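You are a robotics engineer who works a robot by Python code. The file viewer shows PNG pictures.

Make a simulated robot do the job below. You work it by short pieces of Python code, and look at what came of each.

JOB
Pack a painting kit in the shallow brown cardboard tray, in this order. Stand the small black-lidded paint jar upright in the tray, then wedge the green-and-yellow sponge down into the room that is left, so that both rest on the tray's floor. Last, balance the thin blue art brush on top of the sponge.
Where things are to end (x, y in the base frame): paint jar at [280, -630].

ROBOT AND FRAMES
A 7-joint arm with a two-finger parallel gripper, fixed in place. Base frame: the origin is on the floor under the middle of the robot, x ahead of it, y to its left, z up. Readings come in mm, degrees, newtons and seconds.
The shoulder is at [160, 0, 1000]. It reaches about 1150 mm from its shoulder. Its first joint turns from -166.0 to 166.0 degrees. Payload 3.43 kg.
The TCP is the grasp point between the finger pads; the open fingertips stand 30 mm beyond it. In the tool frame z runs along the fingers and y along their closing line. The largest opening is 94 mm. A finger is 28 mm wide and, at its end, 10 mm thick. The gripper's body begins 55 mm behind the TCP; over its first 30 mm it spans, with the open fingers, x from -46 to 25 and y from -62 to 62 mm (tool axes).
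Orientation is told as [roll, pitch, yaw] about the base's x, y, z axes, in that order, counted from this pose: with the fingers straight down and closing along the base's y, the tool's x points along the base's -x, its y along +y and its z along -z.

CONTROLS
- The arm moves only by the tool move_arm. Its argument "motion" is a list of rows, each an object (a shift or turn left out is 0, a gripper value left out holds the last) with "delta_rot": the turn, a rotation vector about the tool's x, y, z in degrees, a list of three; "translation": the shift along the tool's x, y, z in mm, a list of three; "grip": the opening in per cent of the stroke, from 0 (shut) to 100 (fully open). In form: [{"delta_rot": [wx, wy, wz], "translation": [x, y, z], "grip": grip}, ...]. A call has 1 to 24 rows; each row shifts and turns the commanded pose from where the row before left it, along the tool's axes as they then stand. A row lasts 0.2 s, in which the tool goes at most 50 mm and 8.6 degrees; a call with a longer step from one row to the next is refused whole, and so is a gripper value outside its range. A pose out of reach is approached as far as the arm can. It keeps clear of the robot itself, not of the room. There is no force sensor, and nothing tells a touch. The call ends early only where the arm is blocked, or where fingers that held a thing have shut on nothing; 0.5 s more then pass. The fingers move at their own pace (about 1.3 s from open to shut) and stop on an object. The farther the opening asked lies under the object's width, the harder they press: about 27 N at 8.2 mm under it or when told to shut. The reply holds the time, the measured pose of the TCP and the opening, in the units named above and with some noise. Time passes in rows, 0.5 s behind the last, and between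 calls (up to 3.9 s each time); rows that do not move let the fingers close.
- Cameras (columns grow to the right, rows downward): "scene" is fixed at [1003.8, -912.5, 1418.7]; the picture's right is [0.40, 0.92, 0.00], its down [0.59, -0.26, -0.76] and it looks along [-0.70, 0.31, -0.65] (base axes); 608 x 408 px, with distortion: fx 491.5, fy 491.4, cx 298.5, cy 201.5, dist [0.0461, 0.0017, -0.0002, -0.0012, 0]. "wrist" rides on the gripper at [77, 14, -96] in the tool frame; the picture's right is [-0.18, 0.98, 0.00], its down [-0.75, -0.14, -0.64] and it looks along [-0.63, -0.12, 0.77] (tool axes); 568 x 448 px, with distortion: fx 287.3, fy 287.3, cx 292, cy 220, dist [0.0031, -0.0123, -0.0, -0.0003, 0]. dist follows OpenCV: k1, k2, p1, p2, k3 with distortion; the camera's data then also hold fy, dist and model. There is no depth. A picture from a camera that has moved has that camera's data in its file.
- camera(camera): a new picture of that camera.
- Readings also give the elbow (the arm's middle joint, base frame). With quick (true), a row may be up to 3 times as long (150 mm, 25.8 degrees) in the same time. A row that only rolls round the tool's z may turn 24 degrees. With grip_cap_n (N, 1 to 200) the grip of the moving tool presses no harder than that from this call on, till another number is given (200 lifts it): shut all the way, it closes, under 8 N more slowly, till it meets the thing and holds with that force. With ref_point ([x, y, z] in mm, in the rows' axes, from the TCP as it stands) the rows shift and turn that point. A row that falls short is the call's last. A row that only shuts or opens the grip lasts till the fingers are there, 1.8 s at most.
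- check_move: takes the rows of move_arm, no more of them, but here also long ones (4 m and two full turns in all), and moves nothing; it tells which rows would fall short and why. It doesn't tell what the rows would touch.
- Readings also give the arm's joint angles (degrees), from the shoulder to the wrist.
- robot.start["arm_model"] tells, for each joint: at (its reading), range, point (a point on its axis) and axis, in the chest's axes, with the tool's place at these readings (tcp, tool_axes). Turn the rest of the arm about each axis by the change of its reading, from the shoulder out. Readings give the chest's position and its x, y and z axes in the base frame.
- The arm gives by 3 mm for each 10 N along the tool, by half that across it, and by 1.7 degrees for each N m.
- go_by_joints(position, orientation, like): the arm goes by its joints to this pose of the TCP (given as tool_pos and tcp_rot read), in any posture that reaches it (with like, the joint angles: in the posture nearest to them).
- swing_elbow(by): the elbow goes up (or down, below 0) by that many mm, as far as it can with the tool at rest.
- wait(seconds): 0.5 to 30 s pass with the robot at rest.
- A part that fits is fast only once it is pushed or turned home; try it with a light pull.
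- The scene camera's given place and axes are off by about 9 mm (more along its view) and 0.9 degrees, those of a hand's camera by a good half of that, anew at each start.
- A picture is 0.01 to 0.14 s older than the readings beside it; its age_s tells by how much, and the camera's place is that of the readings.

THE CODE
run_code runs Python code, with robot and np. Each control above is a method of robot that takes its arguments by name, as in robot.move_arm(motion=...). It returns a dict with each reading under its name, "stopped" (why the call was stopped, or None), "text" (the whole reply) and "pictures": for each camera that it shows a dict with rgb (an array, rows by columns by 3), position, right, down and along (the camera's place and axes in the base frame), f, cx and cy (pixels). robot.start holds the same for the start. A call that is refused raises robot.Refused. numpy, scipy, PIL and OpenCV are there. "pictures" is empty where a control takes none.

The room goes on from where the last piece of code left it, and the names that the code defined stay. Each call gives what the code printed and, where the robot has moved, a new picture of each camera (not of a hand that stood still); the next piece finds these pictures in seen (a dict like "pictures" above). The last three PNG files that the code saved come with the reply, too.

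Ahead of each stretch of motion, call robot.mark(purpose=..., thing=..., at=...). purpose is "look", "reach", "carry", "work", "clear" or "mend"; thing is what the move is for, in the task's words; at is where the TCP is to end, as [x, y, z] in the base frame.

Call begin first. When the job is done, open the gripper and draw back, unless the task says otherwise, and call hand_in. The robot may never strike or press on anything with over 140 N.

Request:
begin()

```text
The code runs in /workdir/runs/start0.
time: 0.0
tool_pos: [470.1, -368.0, 1085.1]
tcp_rot: [0.0, 0.0, 0.0]
finger_gap: 94.0
joint angles: [94.4, 7.0, 47.8, 117.6, -6.1, 57.9, -43.5]
elbow: [183.8, -92.5, 1489.6]
chest position: [159.7, -1.2, 997.8]
chest axes: [[1.0, -0.0004, -0.0004], [0.0004, 1.0, 0.0], [0.0004, 0.0, 1.0]]
at 0 s; pictures: scene, wrist
```

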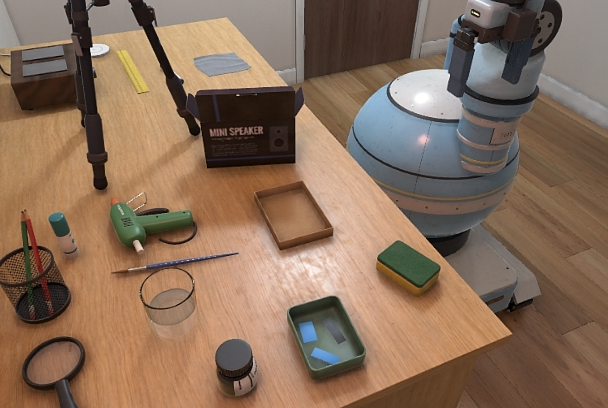

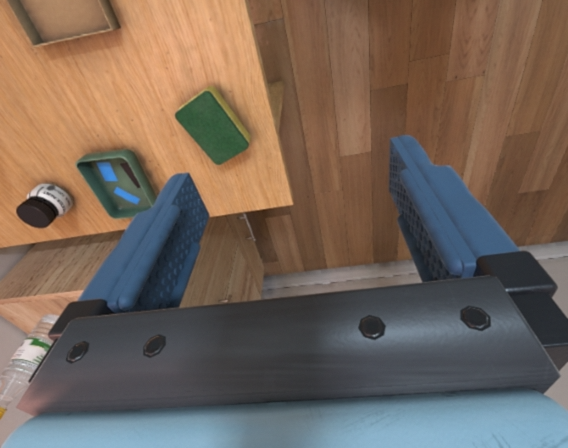

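```python
import cv2, json
from PIL import Image
S=robot.start
for k,v in S.items():
    if k!='pictures': print(k,v)
for n,p in S['pictures'].items():
    print(n,{k:v for k,v in p.items() if k!='rgb'})
def up(p,name,box=None,s=3):
    im=p['rgb']
    if box is None: box=(0,0,im.shape[1],im.shape[0])
    x0,y0,x1,y1=box
    c=cv2.resize(im[y0:y1,x0:x1],None,fx=s,fy=s,interpolation=cv2.INTER_CUBIC)
    Image.fromarray(c).save(name)
up(S['pictures']['scene'],'a.png',s=3)
up(S['pictures']['wrist'],'b.png',s=3)
```

```text
stopped None
text time: 0.0
tool_pos: [470.1, -368.0, 1085.1]
tcp_rot: [0.0, 0.0, 0.0]
finger_gap: 94.0
joint angles: [94.4, 7.0, 47.8, 117.6, -6.1, 57.9, -43.5]
elbow: [183.8, -92.5, 1489.6]
chest position: [159.7, -1.2, 997.8]
chest axes: [[1.0, -0.0004, -0.0004], [0.0004, 1.0, 0.0], [0.0004, 0.0, 1.0]]
time 0.0
tool_pos [470.1, -368.0, 1085.1]
tcp_rot [0.0, 0.0, 0.0]
finger_gap 94.0
joint angles [94.4, 7.0, 47.8, 117.6, -6.1, 57.9, -43.5]
elbow [183.8, -92.5, 1489.6]
chest position [159.7, -1.2, 997.8]
chest axes [[1.0, -0.0004, -0.0004], [0.0004, 1.0, 0.0], [0.0004, 0.0, 1.0]]
arm_model {'at': [94.38, 6.97, 47.81, 117.57, -6.09, 57.86, -43.51], 'range': [[-164.0, 164.0], [-84.0, 118.0], [-147.0, 147.0], [2.0, 147.0], [-164.0, 164.0], [-115.0, 115.0], [-172.0, 172.0]], 'point': [[-0.3, 0.0, -158.5], [-0.4, 0.0, 1.5], [-1.9, -18.1, 149.9], [24.3, -91.2, 492.6], [124.4, -192.6, 453.5], [308.9, -367.8, 293.9], [308.9, -367.8, 223.9]], 'axis': [[0.0004, 0.0, -1.0], [0.9971, -0.0763, 0.0004], [-0.0097, -0.121, 0.9926], [0.7257, 0.682, 0.0902], [0.6142, -0.5833, -0.5315], [0.6888, 0.725, 0.0003], [0.0007, -0.0002, -1.0]], 'slides': [False, False, False, False, False, False, False], 'tcp': [309.0, -367.8, 88.9], 'tool_axes': [[-1.0, 0.0004, -0.0007], [0.0004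, 1.0, -0.0002], [0.0007, -0.0002, -1.0]]}
scene {'position': array([1003.8, -912.5, 1418.7]), 'right': array([0.4025, 0.9154, 0.    ]), 'down': array([ 0.5917, -0.2602, -0.763 ]), 'along': array([-0.6985,  0.3071, -0.6464]), 'f': 491.5, 'cx': 298.5, 'cy': 201.5, 'fy': 491.4, 'dist': array([ 0.0461,  0.0017, -0.0002, -0.0012,  0.    ]), 'model': 'radial', 'age_s': 0.051}
wrist {'position': array([ 392.7, -353.7, 1181. ]), 'right': array([1.842e-01, 9.828e-01, 9.000e-04]), 'down': array([ 0.7533, -0.1417,  0.6423]), 'along': array([ 0.6314, -0.1176, -0.7665]), 'f': 287.3, 'cx': 292.0, 'cy': 220.0, 'fy': 287.3, 'dist': array([ 0.0031, -0.0123, -0.    , -0.0003,  0.    ]), 'model': 'radial', 'age_s': 0.031}
at 0 s; pictures: a.png, b.png
```

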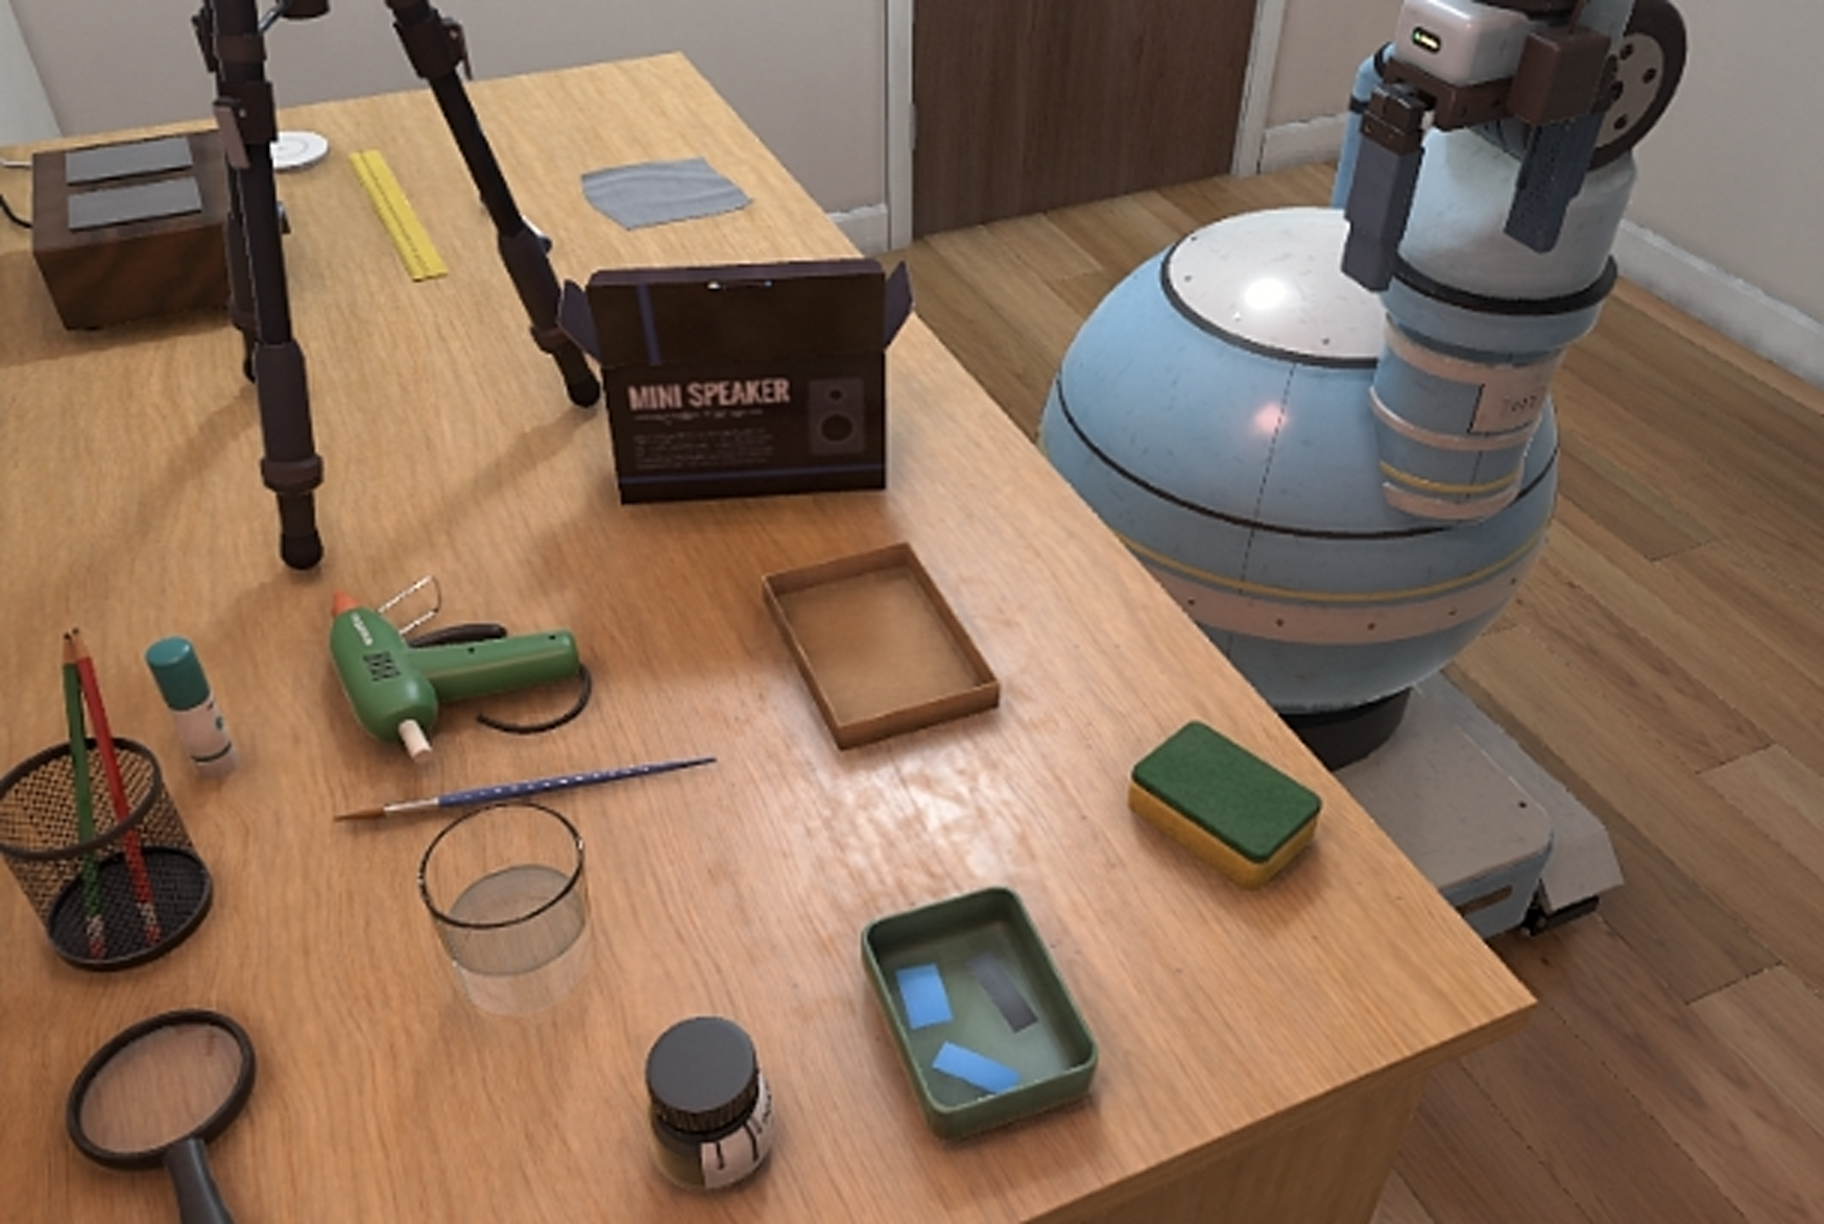

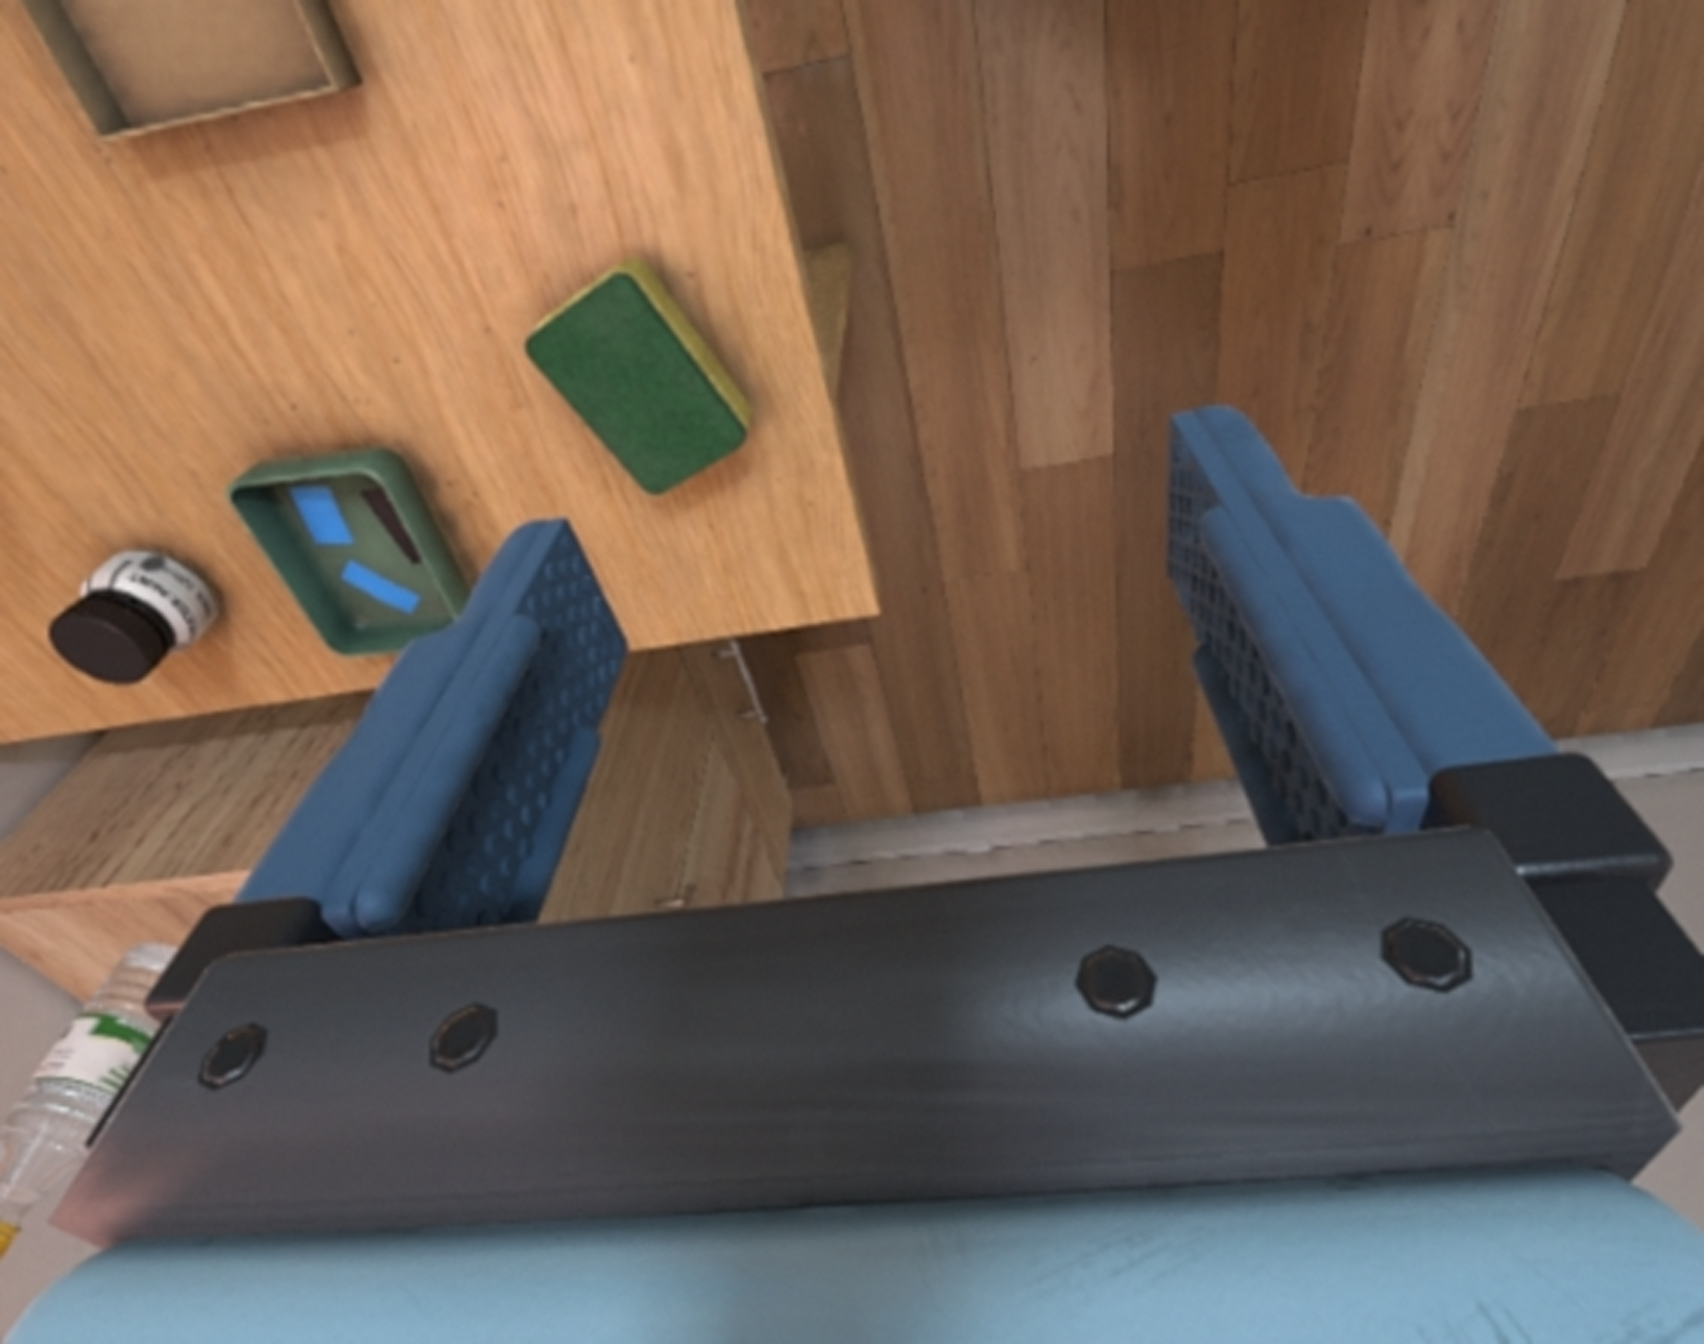

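```python
def grab(cam,n=6):
    ps=[robot.camera(camera=cam)['pictures'][cam] for _ in range(n)]
    p=dict(ps[-1]); p['rgb']=np.clip(np.mean([q['rgb'].astype(float) for q in ps],0)+.5,0,255).astype(np.uint8)
    for k in ('position','right','down','along'): p[k]=np.mean([q[k] for q in ps],0)
    return p
def KD(p): return np.array([[p['f'],0,p['cx']],[0,p.get('fy',p['f']),p['cy']],[0,0,1.]]),np.array(p['dist'],float)
def RC(p):
    R=np.array([p['right'],p['down'],p['along']],float)
    u,s,vt=np.linalg.svd(R); return u@vt
def ray(p,uv):
    K,D=KD(p); x=cv2.undistortPoints(np.array([[uv]],float),K,D)[0,0]
    d=RC(p).T@np.array([x[0],x[1],1]); return np.array(p['position'],float),d/np.linalg.norm(d)
def onz(p,uv,z):
    o,d=ray(p,uv); return o+d*(z-o[2])/d[2]
def proj(p,X):
    K,D=KD(p); X=np.atleast_2d(np.array(X,float)); Xc=(X-p['position'])@RC(p).T
    return cv2.projectPoints(Xc,np.zeros(3),np.zeros(3),K,D)[0][:,0]
def tri(*pu):
    A=np.zeros((3,3));b=np.zeros(3);rs=[ray(p,u) for p,u in pu]
    for o,d in rs:
        M=np.eye(3)-np.outer(d,d);A+=M;b+=M@o
    X=np.linalg.solve(A,b)
    return X,[round(float(np.linalg.norm(np.cross(X-o,d))),1) for o,d in rs]
def zoom(p,name,box,s=8,step=10,pts=None,lines=None,gamma=1.0):
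    x0,y0,x1,y1=box; im=p['rgb']
    x0=max(0,x0);y0=max(0,y0)
    c=im[y0:y1,x0:x1]
    if gamma!=1: c=(255*(c/255.)**gamma).astype(np.uint8)
    c=cv2.resize(c,None,fx=s,fy=s,interpolation=cv2.INTER_CUBIC).copy()
    f=lambda u:(int(round((u[0]-x0+.5)*s-.5)),int(round((u[1]-y0+.5)*s-.5)))
    for x in range((x0//step+1)*step,x1,step):
        cv2.putText(c,str(x),(f((x,0))[0]-12,12),0,.4,(255,255,255),1)
        for y in range((y0//step+1)*step,y1,step):
            cv2.drawMarker(c,f((x,y)),(0,255,255),cv2.MARKER_CROSS,5,1)
    for y in range((y0//step+1)*step,y1,step):
        cv2.putText(c,str(y),(0,f((0,y))[1]+4),0,.4,(255,255,255),1)
    if pts is not None:
        for u in pts: cv2.circle(c,f(u),3,(255,0,0),-1)
    if lines is not None:
        for L in lines:
            cv2.polylines(c,[np.array([f(u) for u in L],np.int32)],False,(255,0,255),1,cv2.LINE_AA)
    Image.fromarray(c).save(name)
np.set_printoptions(precision=1,suppress=True)
s0=grab('scene'); w0=grab('wrist')
print(w0['position'])
zoom(s0,'a.png',(240,165,350,260),s=10)
zoom(s0,'b.png',(365,228,455,305),s=12)
zoom(s0,'c.png',(200,285,380,408),s=8)
```

```text
[ 392.7 -353.7 1181. ]
at 0 s; pictures: a.png, b.png, c.png
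```

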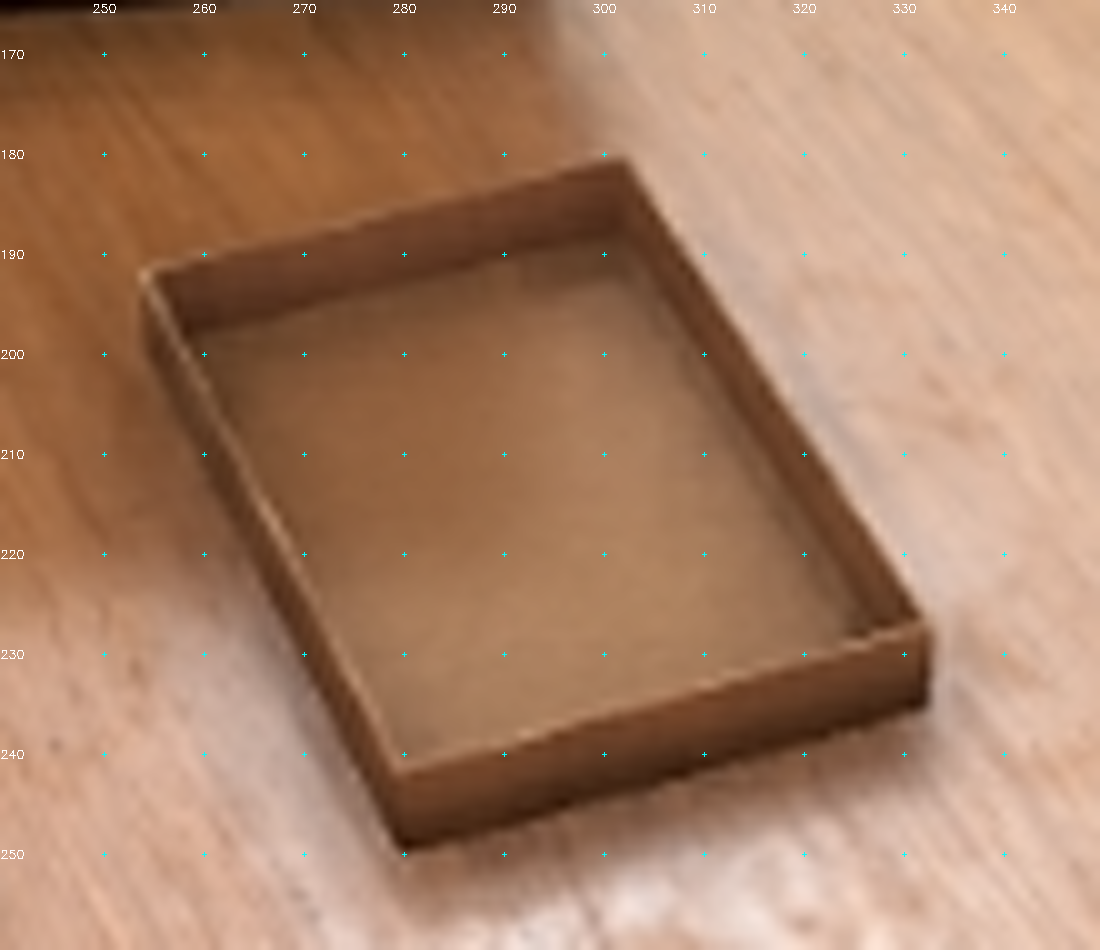

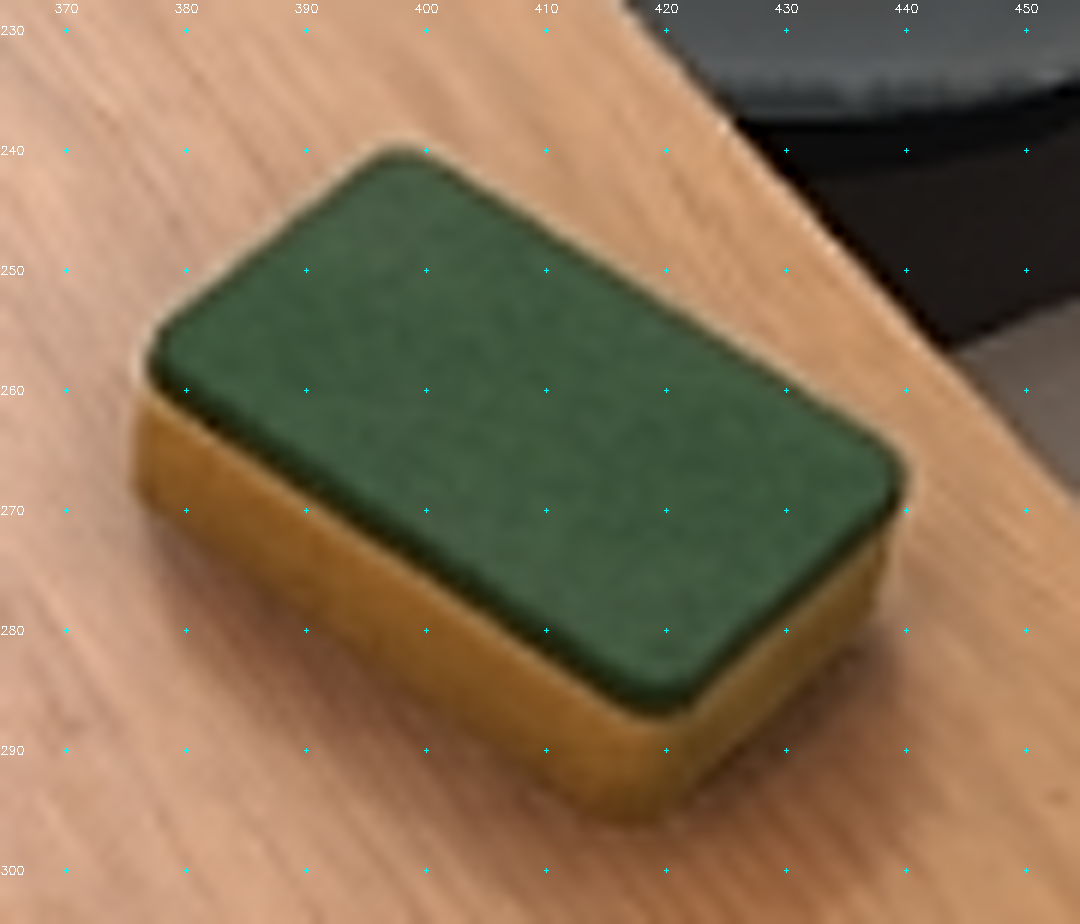

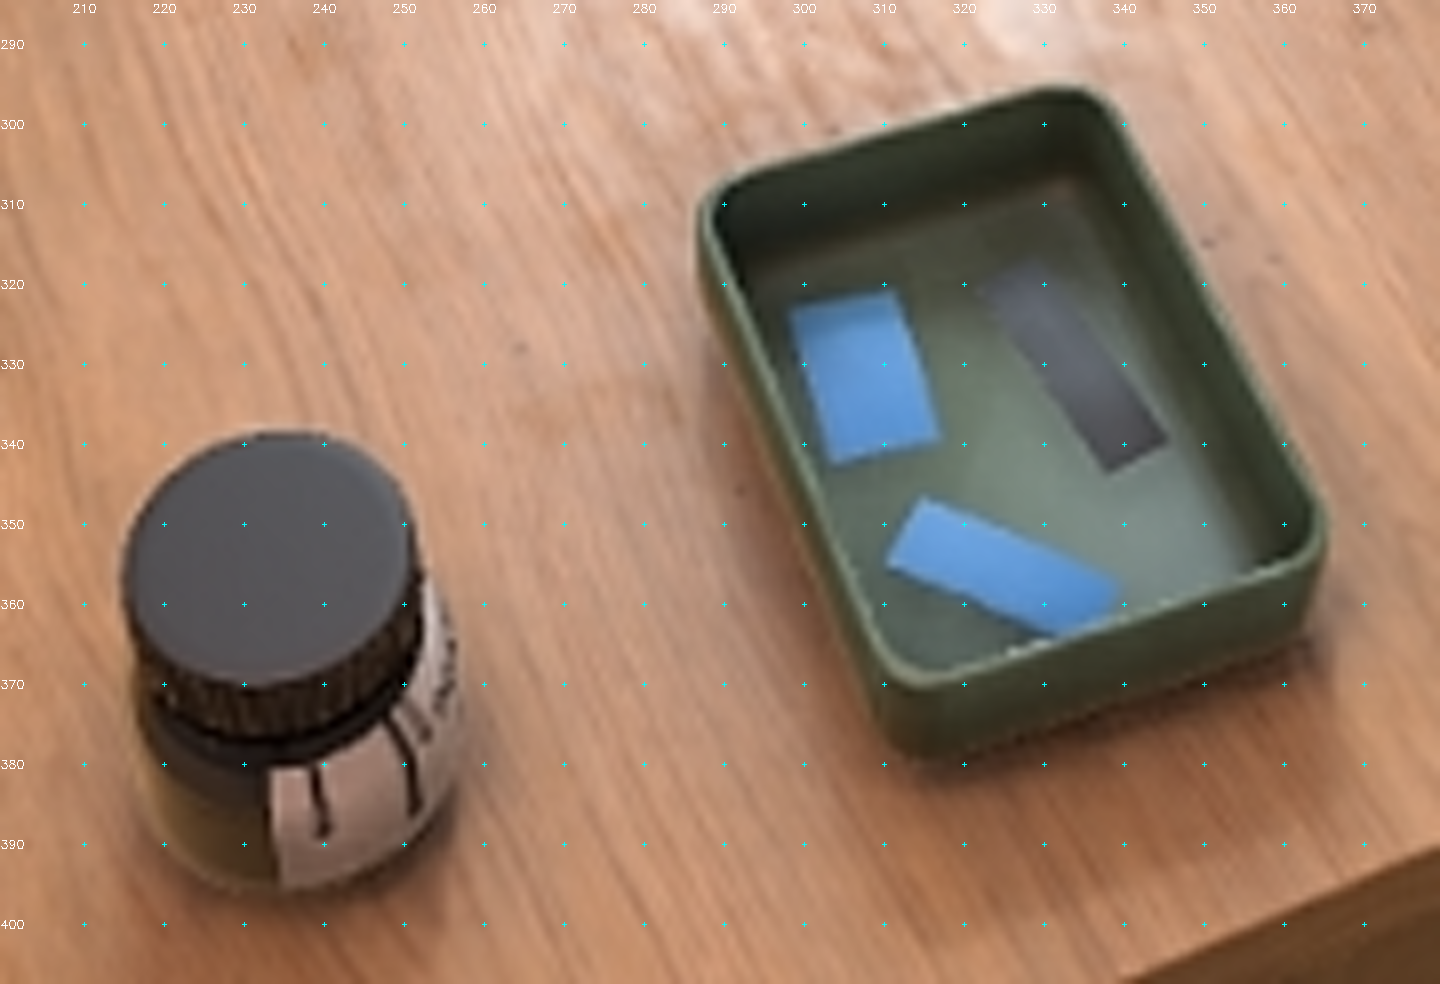

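```python
zoom(w0,'a.png',(0,0,135,65),s=10)
zoom(w0,'b.png',(160,75,305,220),s=8)
zoom(w0,'c.png',(5,138,170,240),s=9)
```

```text
at 0 s; pictures: a.png, b.png, c.png
```

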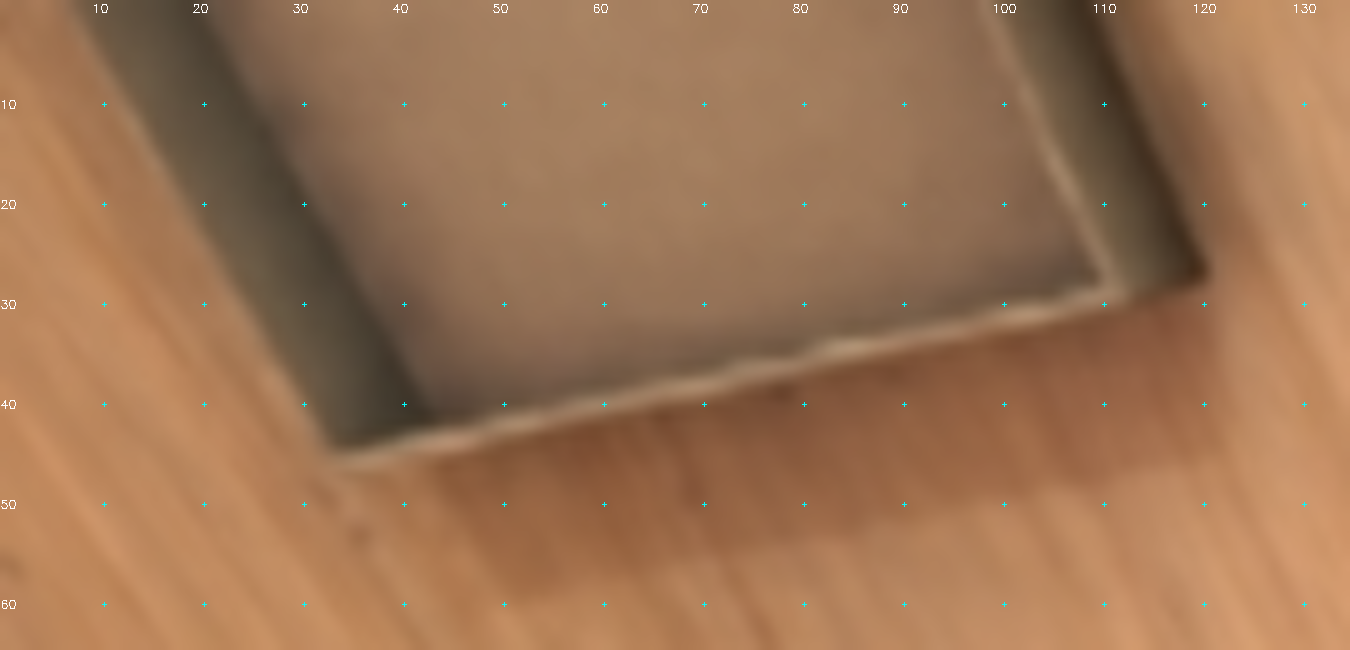

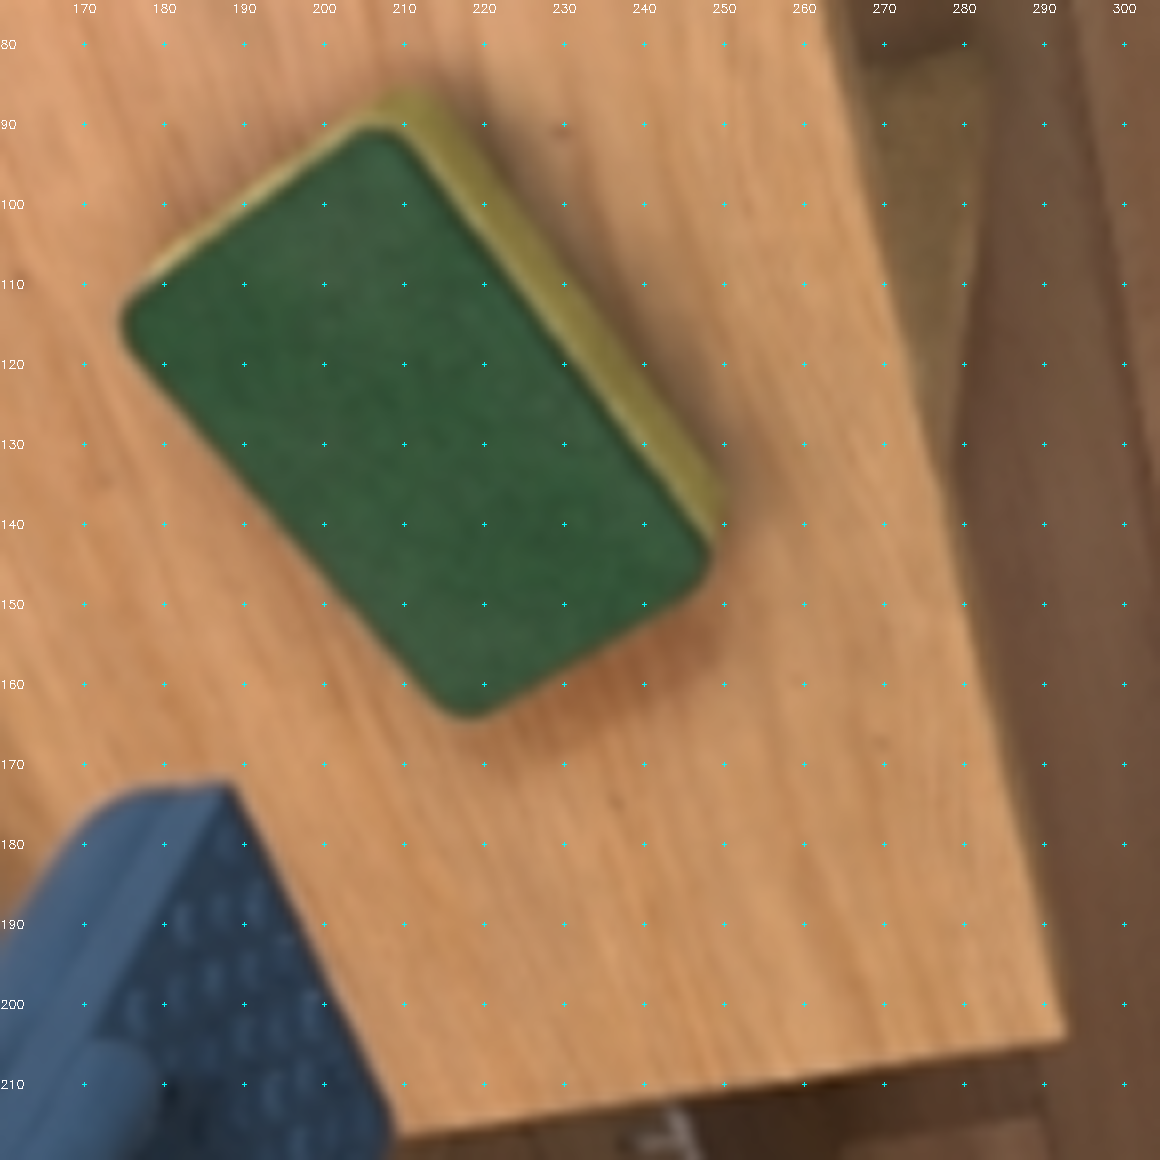

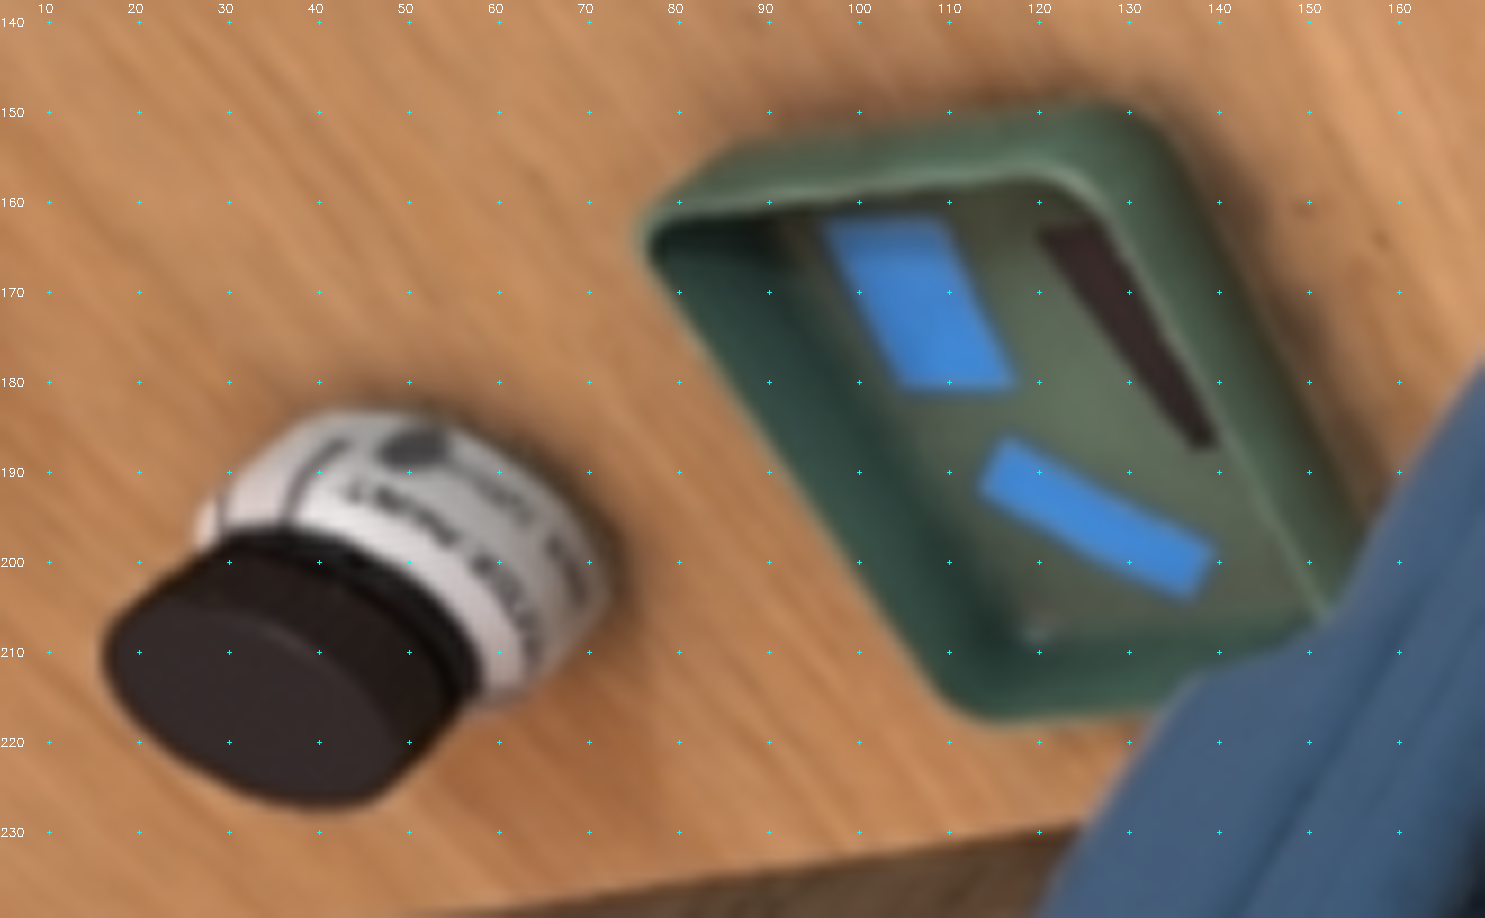

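```python
M={'tablecorner':((511.7,333.3),(292.8,204.3)),
'trayA':((279,241.8),(32.3,46.3)),
'trayB':((332.8,227),(111.5,29)),
'trayBb':((332.5,235.3),(120.5,27.7)),
'b1':((298,322.7),(95.7,162)),
'b2':((311.5,320.7),(109.3,161.6)),
'b3':((317,339.3),(117.7,180.6)),
'b4':((303.6,342.6),(104.7,181)),
'c1':((314.8,346.3),(116.3,185.8)),
'c2':((310.2,355),(113,192)),
'd1':((338.2,343.8),(136.7,187.7)),
'lid':((232.8,354.3),(33,216.3)),
'sp1':((397.5,238),(207,87.7)),
'sp2':((374.5,256),(172.7,114)),
'sp3':((420,286.5),(217.5,166.7)),
'sp4':((442,266),(250,146)),
}
for k,(a,b) in M.items(): print(k,*tri((s0,a),(w0,b)))
zoom(s0,'a.png',(100,235,250,345),s=9)
zoom(s0,'b.png',(430,0,570,110),s=9,gamma=.6)
zoom(s0,'c.png',(480,310,530,355),s=14)
```

```text
tablecorner [ 712.3 -412.2  746.7] [0.6, 0.6]
trayA [ 393.2 -684.   769. ] [0.3, 0.3]
trayB [ 397.3 -574.5  769.3] [0.9, 0.9]
trayBb [ 398.2 -574.3  747.6] [0.7, 0.7]
b1 [ 561.6 -718.5  751.5] [0.4, 0.4]
b2 [ 565.8 -696.5  750.2] [0.2, 0.2]
b3 [ 601.8 -703.4  750.9] [0.5, 0.5]
b4 [ 598.5 -725.6  751.2] [0.1, 0.1]
c1 [ 611.5 -712.   750.7] [0.2, 0.2]
c2 [ 622.4 -725.1  750.9] [0.1, 0.1]
d1 [ 621.9 -677.3  751.4] [0.5, 0.5]
lid [ 611.  -839.1  807.8] [1.1, 1.1]
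sp1 [ 480.5 -483.1  778.2] [0.9, 0.9]
sp2 [ 503.7 -544.2  777.8] [0.5, 0.5]
sp3 [ 594.5 -511.   778.4] [0.0, 0.0]
sp4 [ 570.7 -450.2  778.2] [0.9, 0.9]
at 0 s; pictures: a.png, b.png, c.png
```

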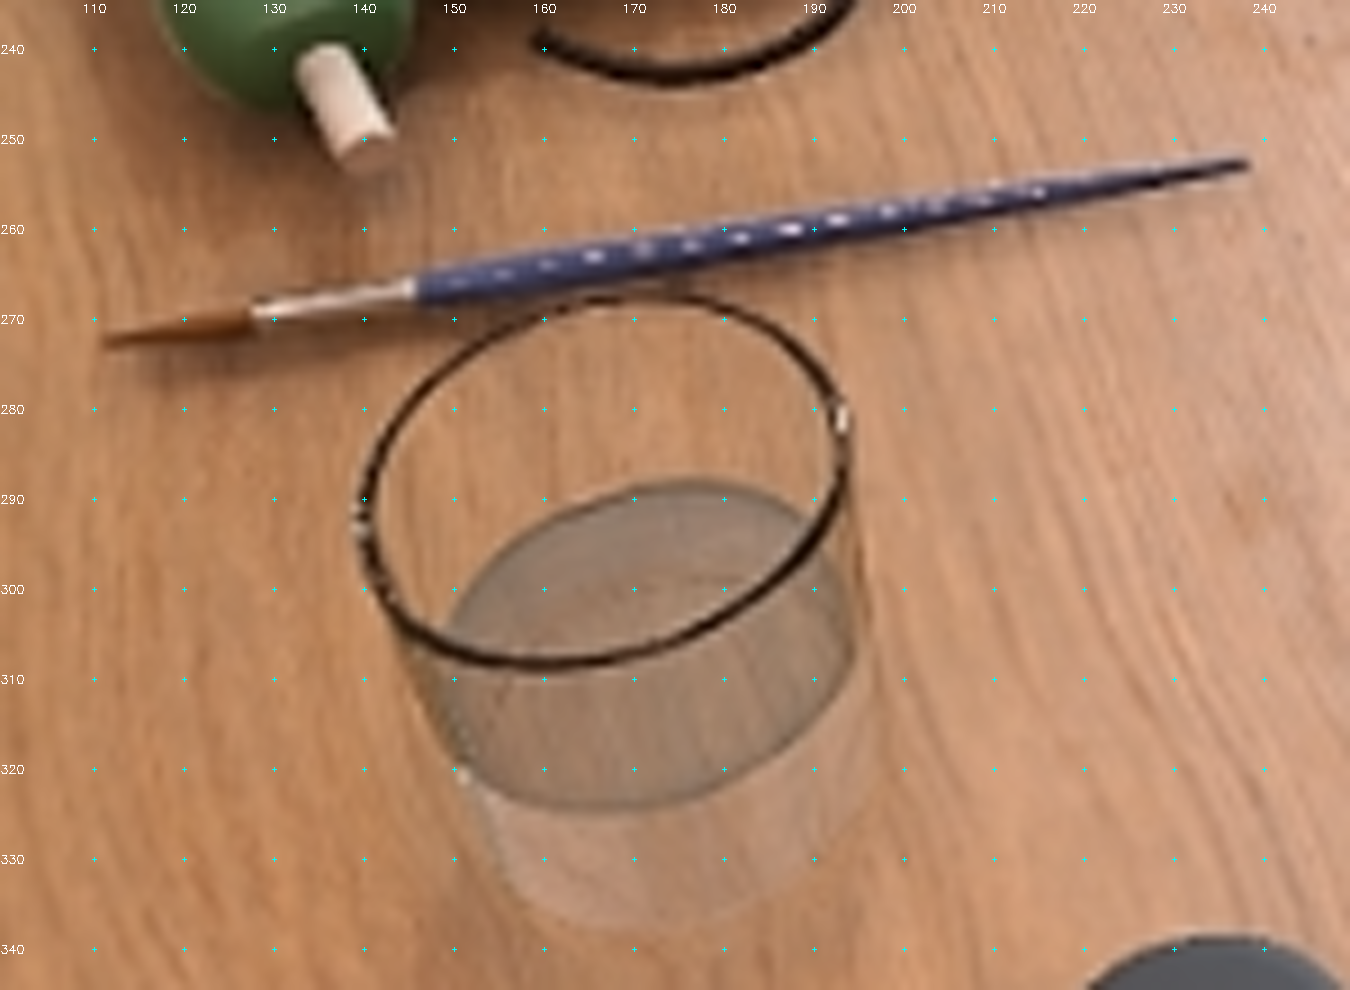

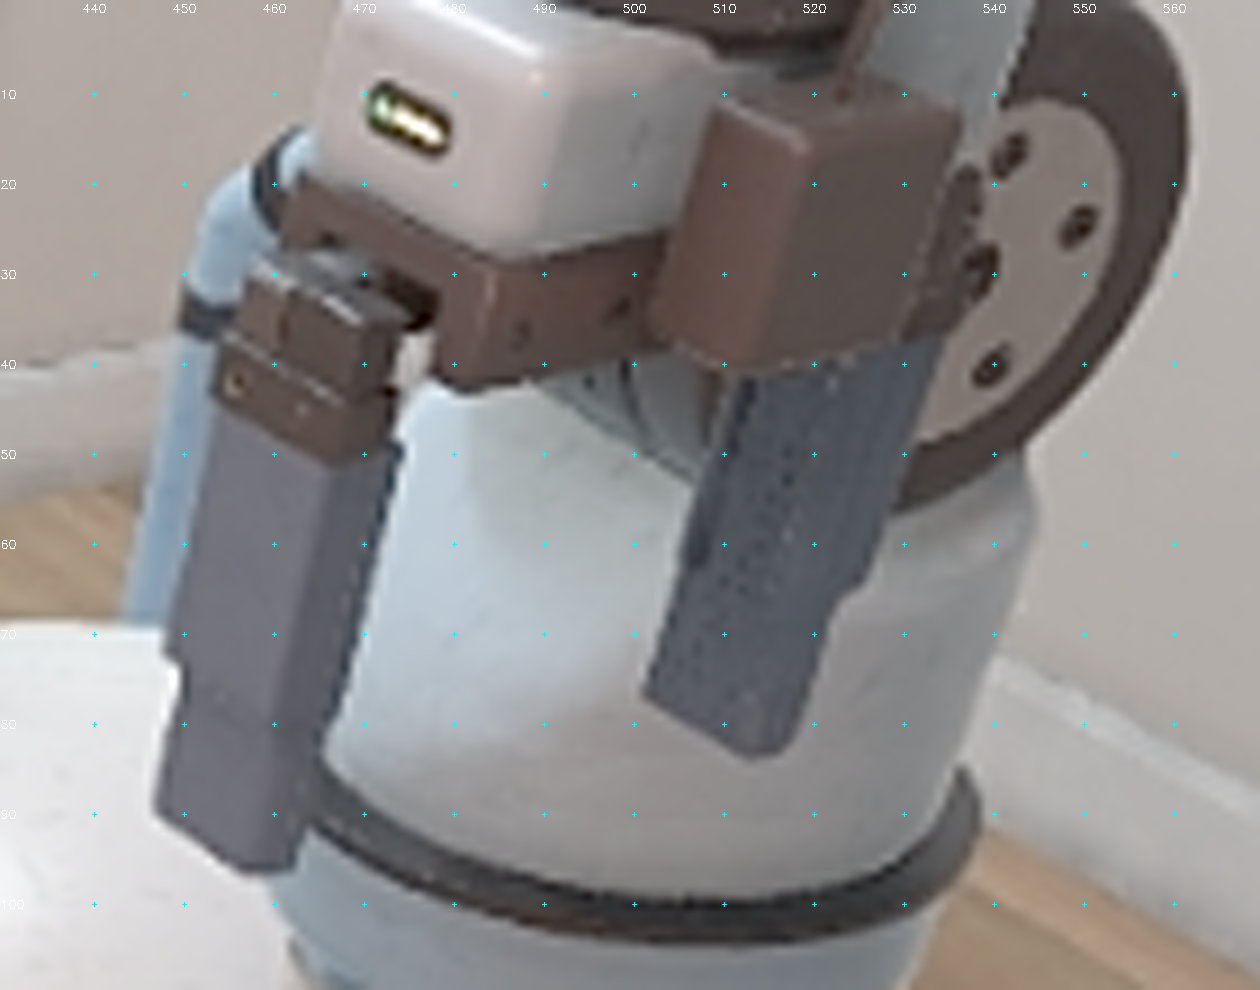

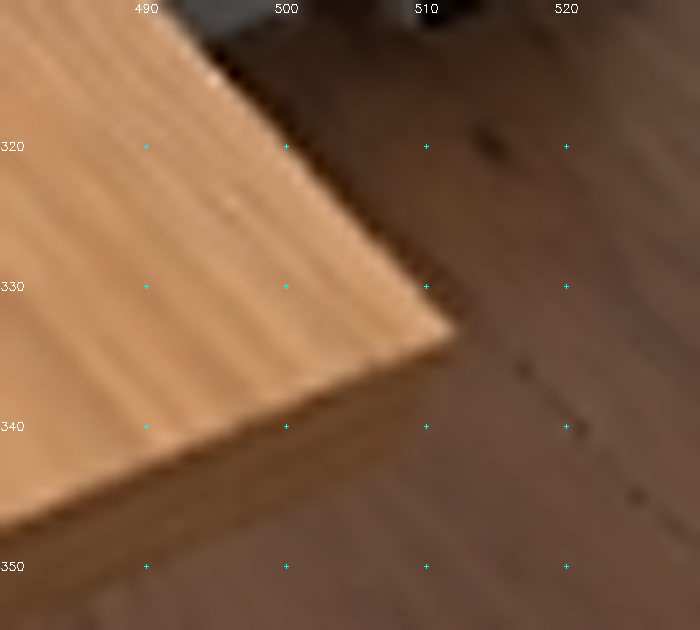

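```python
T=[onz(s0,u,769) for u in [(253.5,191.5),(302,180),(332.8,227),(279,241.8)]]
print(np.array(T)); print([np.linalg.norm(T[i]-T[(i+1)%4]) for i in range(4)])
print('brush',[onz(s0,u,752) for u in [(111,272.5),(127.5,269.7),(145.7,266.8),(238.5,252.6)]])
print('lid',[onz(s0,u,808) for u in [(214.7,356),(251,352),(235,338.2),(230,370.2)]])
print('glassbase',onz(s0,(172,338),748), [onz(s0,(166.5,288),z) for z in (810,820,830,840)],[onz(s0,u,825) for u in [(139,293),(193.5,283)]])
print('box',onz(s0,(207,167),748),onz(s0,(295,162.5),748),[onz(s0,(293,88),z) for z in (850,880,900,920)])
print('tripod',onz(s0,(100,188),748),onz(s0,(194,134),748))
print('gun',onz(s0,(140,251),765),onz(s0,(175,244),750),onz(s0,(196,232),750))
tcp=np.array(S['tool_pos'])
print(proj(s0,[tcp+[x,y,-30] for x in (-14,14) for y in (-57,-47,47,57)]))
print(proj(w0,[tcp+[x,y,-30] for x in (-14,14) for y in (-57,-47,47,57)]))
def circ(c,r,z,n=48): 
    t=np.linspace(0,2*np.pi,n); return np.c_[c[0]+r*np.cos(t),c[1]+r*np.sin(t),np.full(n,z)]
c=(611,-839)
for p,nm,box in ((s0,'a.png',(200,325,275,408)),(w0,'b.png',(5,170,90,240))):
    zoom(p,nm,box,s=12,lines=[proj(p,circ(c,25,808)),proj(p,circ(c,25,793)),proj(p,circ(c,28,750)),proj(p,circ(c,28,783))])
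```

```text
[[ 234.2 -677.   769. ]
 [ 239.1 -568.   769. ]
 [ 397.9 -573.9  769. ]
 [ 393.5 -683.9  769. ]]
[np.float64(109.1036318089911), np.float64(158.9341649503834), np.float64(110.03309968823062), np.float64(159.4994038649092)]
brush [array([ 328.2, -979.8,  752. ]), array([ 333.2, -952.3,  752. ]), array([ 339.4, -921.5,  752. ]), array([ 373.4, -757.7,  752. ])]
lid [array([ 602.3, -863.6,  808. ]), array([ 617. , -815.3,  808. ]), array([ 586.3, -828.9,  808. ]), array([ 631.8, -850.7,  808. ])]
glassbase [ 504.4 -911.3  748. ] [array([ 455.7, -899.2,  810. ]), array([ 464.7, -899.4,  820. ]), array([ 473.7, -899.6,  830. ]), array([ 482.7, -899.8,  840. ])] [array([ 462. , -939.5,  825. ]), array([ 476.3, -859.2,  825. ])]
box [  82.3 -736.8  748. ] [ 147.1 -544.7  748. ] [array([ -10.4, -481.2,  850. ]), array([  43.1, -504. ,  880. ]), array([  78.8, -519.2,  900. ]), array([ 114.5, -534.3,  920. ])]
tripod [  65.  -968.5  748. ] [ -66.3 -728.3  748. ]
gun [ 309.1 -923.6  765. ] [ 301.2 -860.3  750. ] [ 285.1 -815.5  750. ]
[[443.9  89.7]
 [449.2  88.5]
 [497.7  77. ]
 [502.6  75.8]
 [455.2  97.7]
 [460.6  96.4]
 [510.   84.3]
 [515.   83.1]]
[[175.9 174.4]
 [194.6 171.2]
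 [386.6 138.3]
 [408.9 134.5]
 [197.7 216.6]
 [214.5 214.1]
 [385.4 188.2]
 [405.  185.2]]
at 0 s; pictures: a.png, b.png
```

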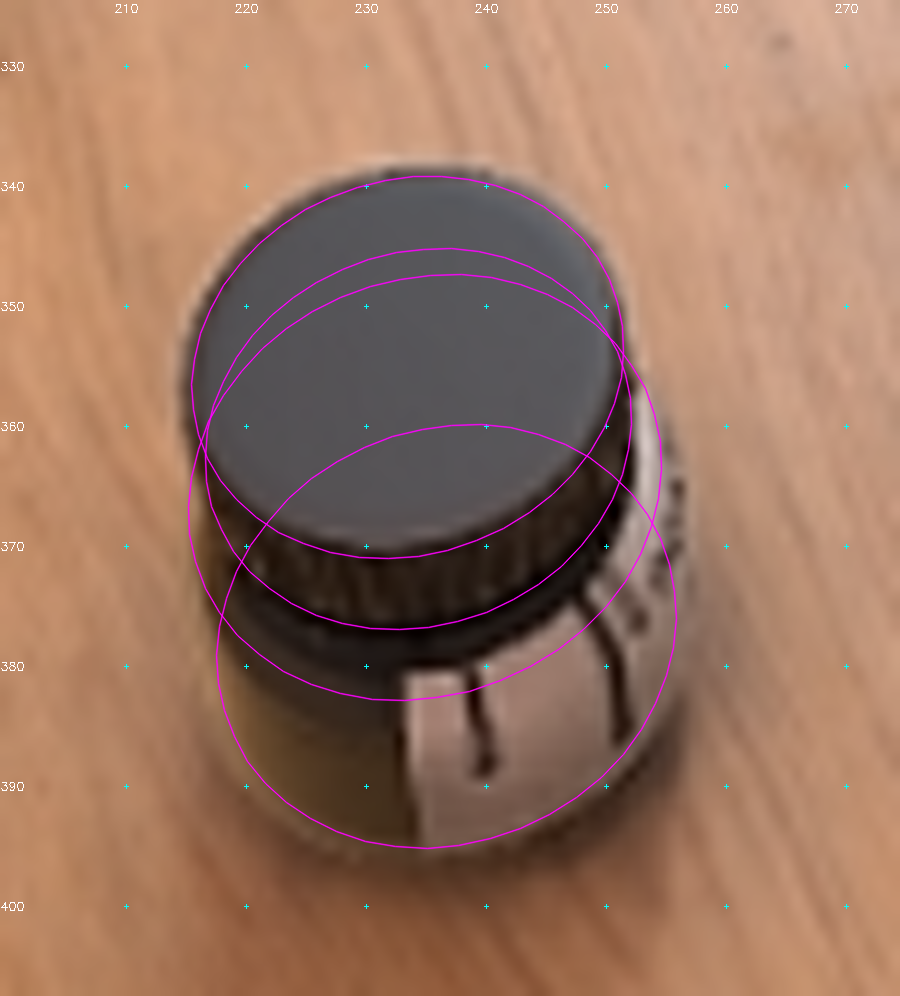

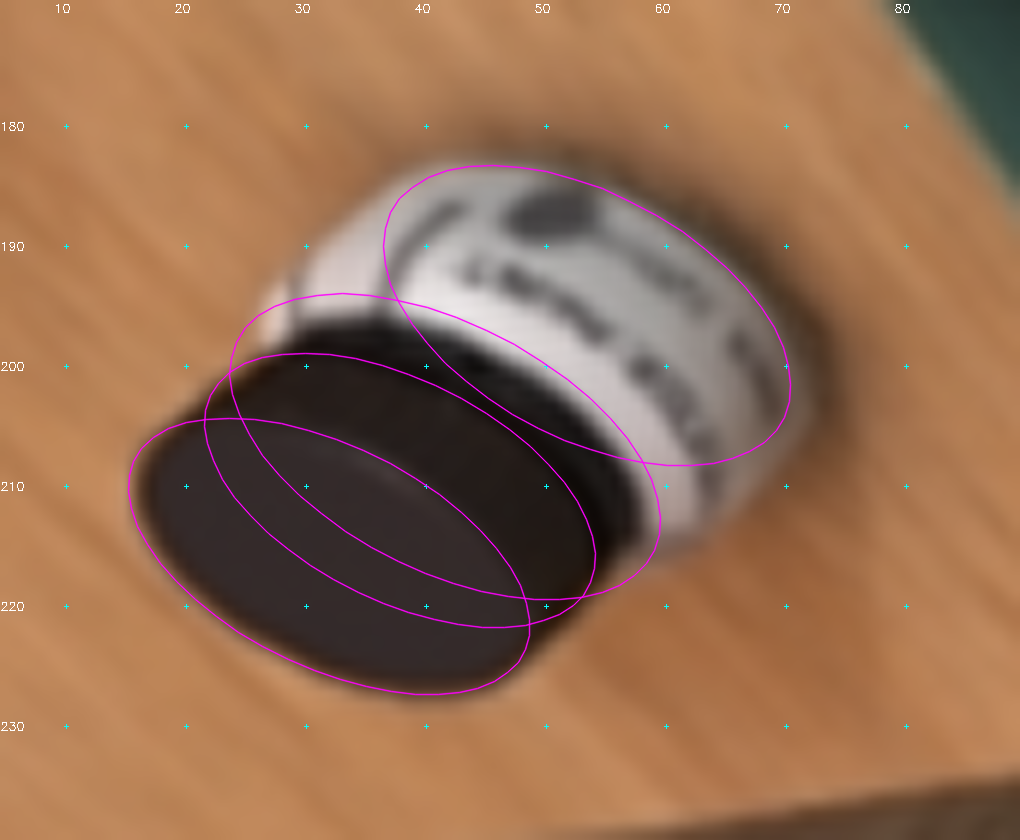

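```python
from scipy.spatial.transform import Rotation as Rot, Slerp
from scipy.interpolate import PchipInterpolator
R0=np.diag([-1.,1,-1])
def Rof(rpy): return Rot.from_euler('xyz',rpy,degrees=True).as_matrix()@R0
cur={'p':np.array(S['tool_pos'],float),'r':np.array(S['tcp_rot'],float),'g':100.}
def to_rows(P,RPY,G,st=None):
    st=st or cur
    p=st['p'].copy();R=Rof(st['r']);rows=[]
    for q,r,g in zip(P,RPY,G):
        R2=Rof(r)
        rows.append({'translation':[round(float(v),3) for v in R.T@(q-p)],'delta_rot':[round(float(v),4) for v in Rot.from_matrix(R.T@R2).as_rotvec(degrees=True)],'grip':float(np.clip(g,0,100))})
        p=q;R=R2
    return rows
def plan(wps,vmax=45,wmax=7.5,blend=40,st=None,nmin=2):
    """wps: list of (pos,rpy,grip); corners rounded, eased start and stop"""
    st=st or cur
    W=[np.r_[st['p'],st['r'],st['g']]]+[np.r_[np.array(a,float),np.array(b,float),c] for a,b,c in wps]
    dist=lambda a,b:max(np.linalg.norm(a[:3]-b[:3]),np.linalg.norm(a[3:6]-b[3:6])*vmax/wmax,1e-6)
    pts=[W[0]]
    for i in range(1,len(W)-1):
        la,lb=dist(W[i],W[i-1]),dist(W[i],W[i+1])
        a=W[i]+(W[i-1]-W[i])*min(blend/la,.5); b=W[i]+(W[i+1]-W[i])*min(blend/lb,.5)
        for t in np.linspace(0,1,20): pts.append((1-t)**2*a+2*t*(1-t)*W[i]+t*t*b)
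    pts.append(W[-1]); pts=np.array(pts)
    s=np.r_[0,np.cumsum([dist(pts[i],pts[i+1]) for i in range(len(pts)-1)])]
    n=nmin
    while True:
        k=np.arange(n)+.5; v=np.minimum(1,np.minimum(k/2.5,(n-k)/3.0)); 
        if v.sum()*vmax>=s[-1]: break
        n+=1
    u=np.cumsum(v)/v.sum()*s[-1]
    Q=np.array([np.interp(u,s,pts[:,j]) for j in range(7)]).T
    return to_rows(Q[:,:3],Q[:,3:6],Q[:,6],st),Q
LOG=[]
def run(rows,Q,**kw):
    assert len(rows)<=24,len(rows)
    r=robot.move_arm(motion=rows,**kw)
    cur['p']=Q[-1,:3].copy();cur['r']=Q[-1,3:6].copy();cur['g']=rows[-1].get('grip',Q[-1,6])
    LOG.append(r); print(len(rows),'rows; stopped',r['stopped']); print(r['text']); return r
for rpy in ([0,0,0],[0,-10,0],[0,-15,0],[0,-10,-20],[0,-12,-30]):
    rows,Q=plan([([600,-830,880],rpy,100),([611,-839,800],rpy,100)])
    print(rpy,len(rows),robot.check_move(motion=rows)['text'])
zoom(s0,'a.png',(175,70,320,180),s=9,gamma=.55)
```

```text
[0, 0, 0] 16 would fall short: row 14, 15 (row 14: the arm is stretched; short by 11.0 mm and 0.0 degrees; no clear posture reaches the last pose from here; it does with the tool turned by [-30.0, 0.0, 0.0] degrees about the base axes)
[0, -10, 0] 16 every row is in reach
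[0, -15, 0] 16 every row is in reach
[0, -10, -20] 16 every row is in reach
[0, -12, -30] 16 every row is in reach
at 0 s; pictures: scene, wrist, a.png
```

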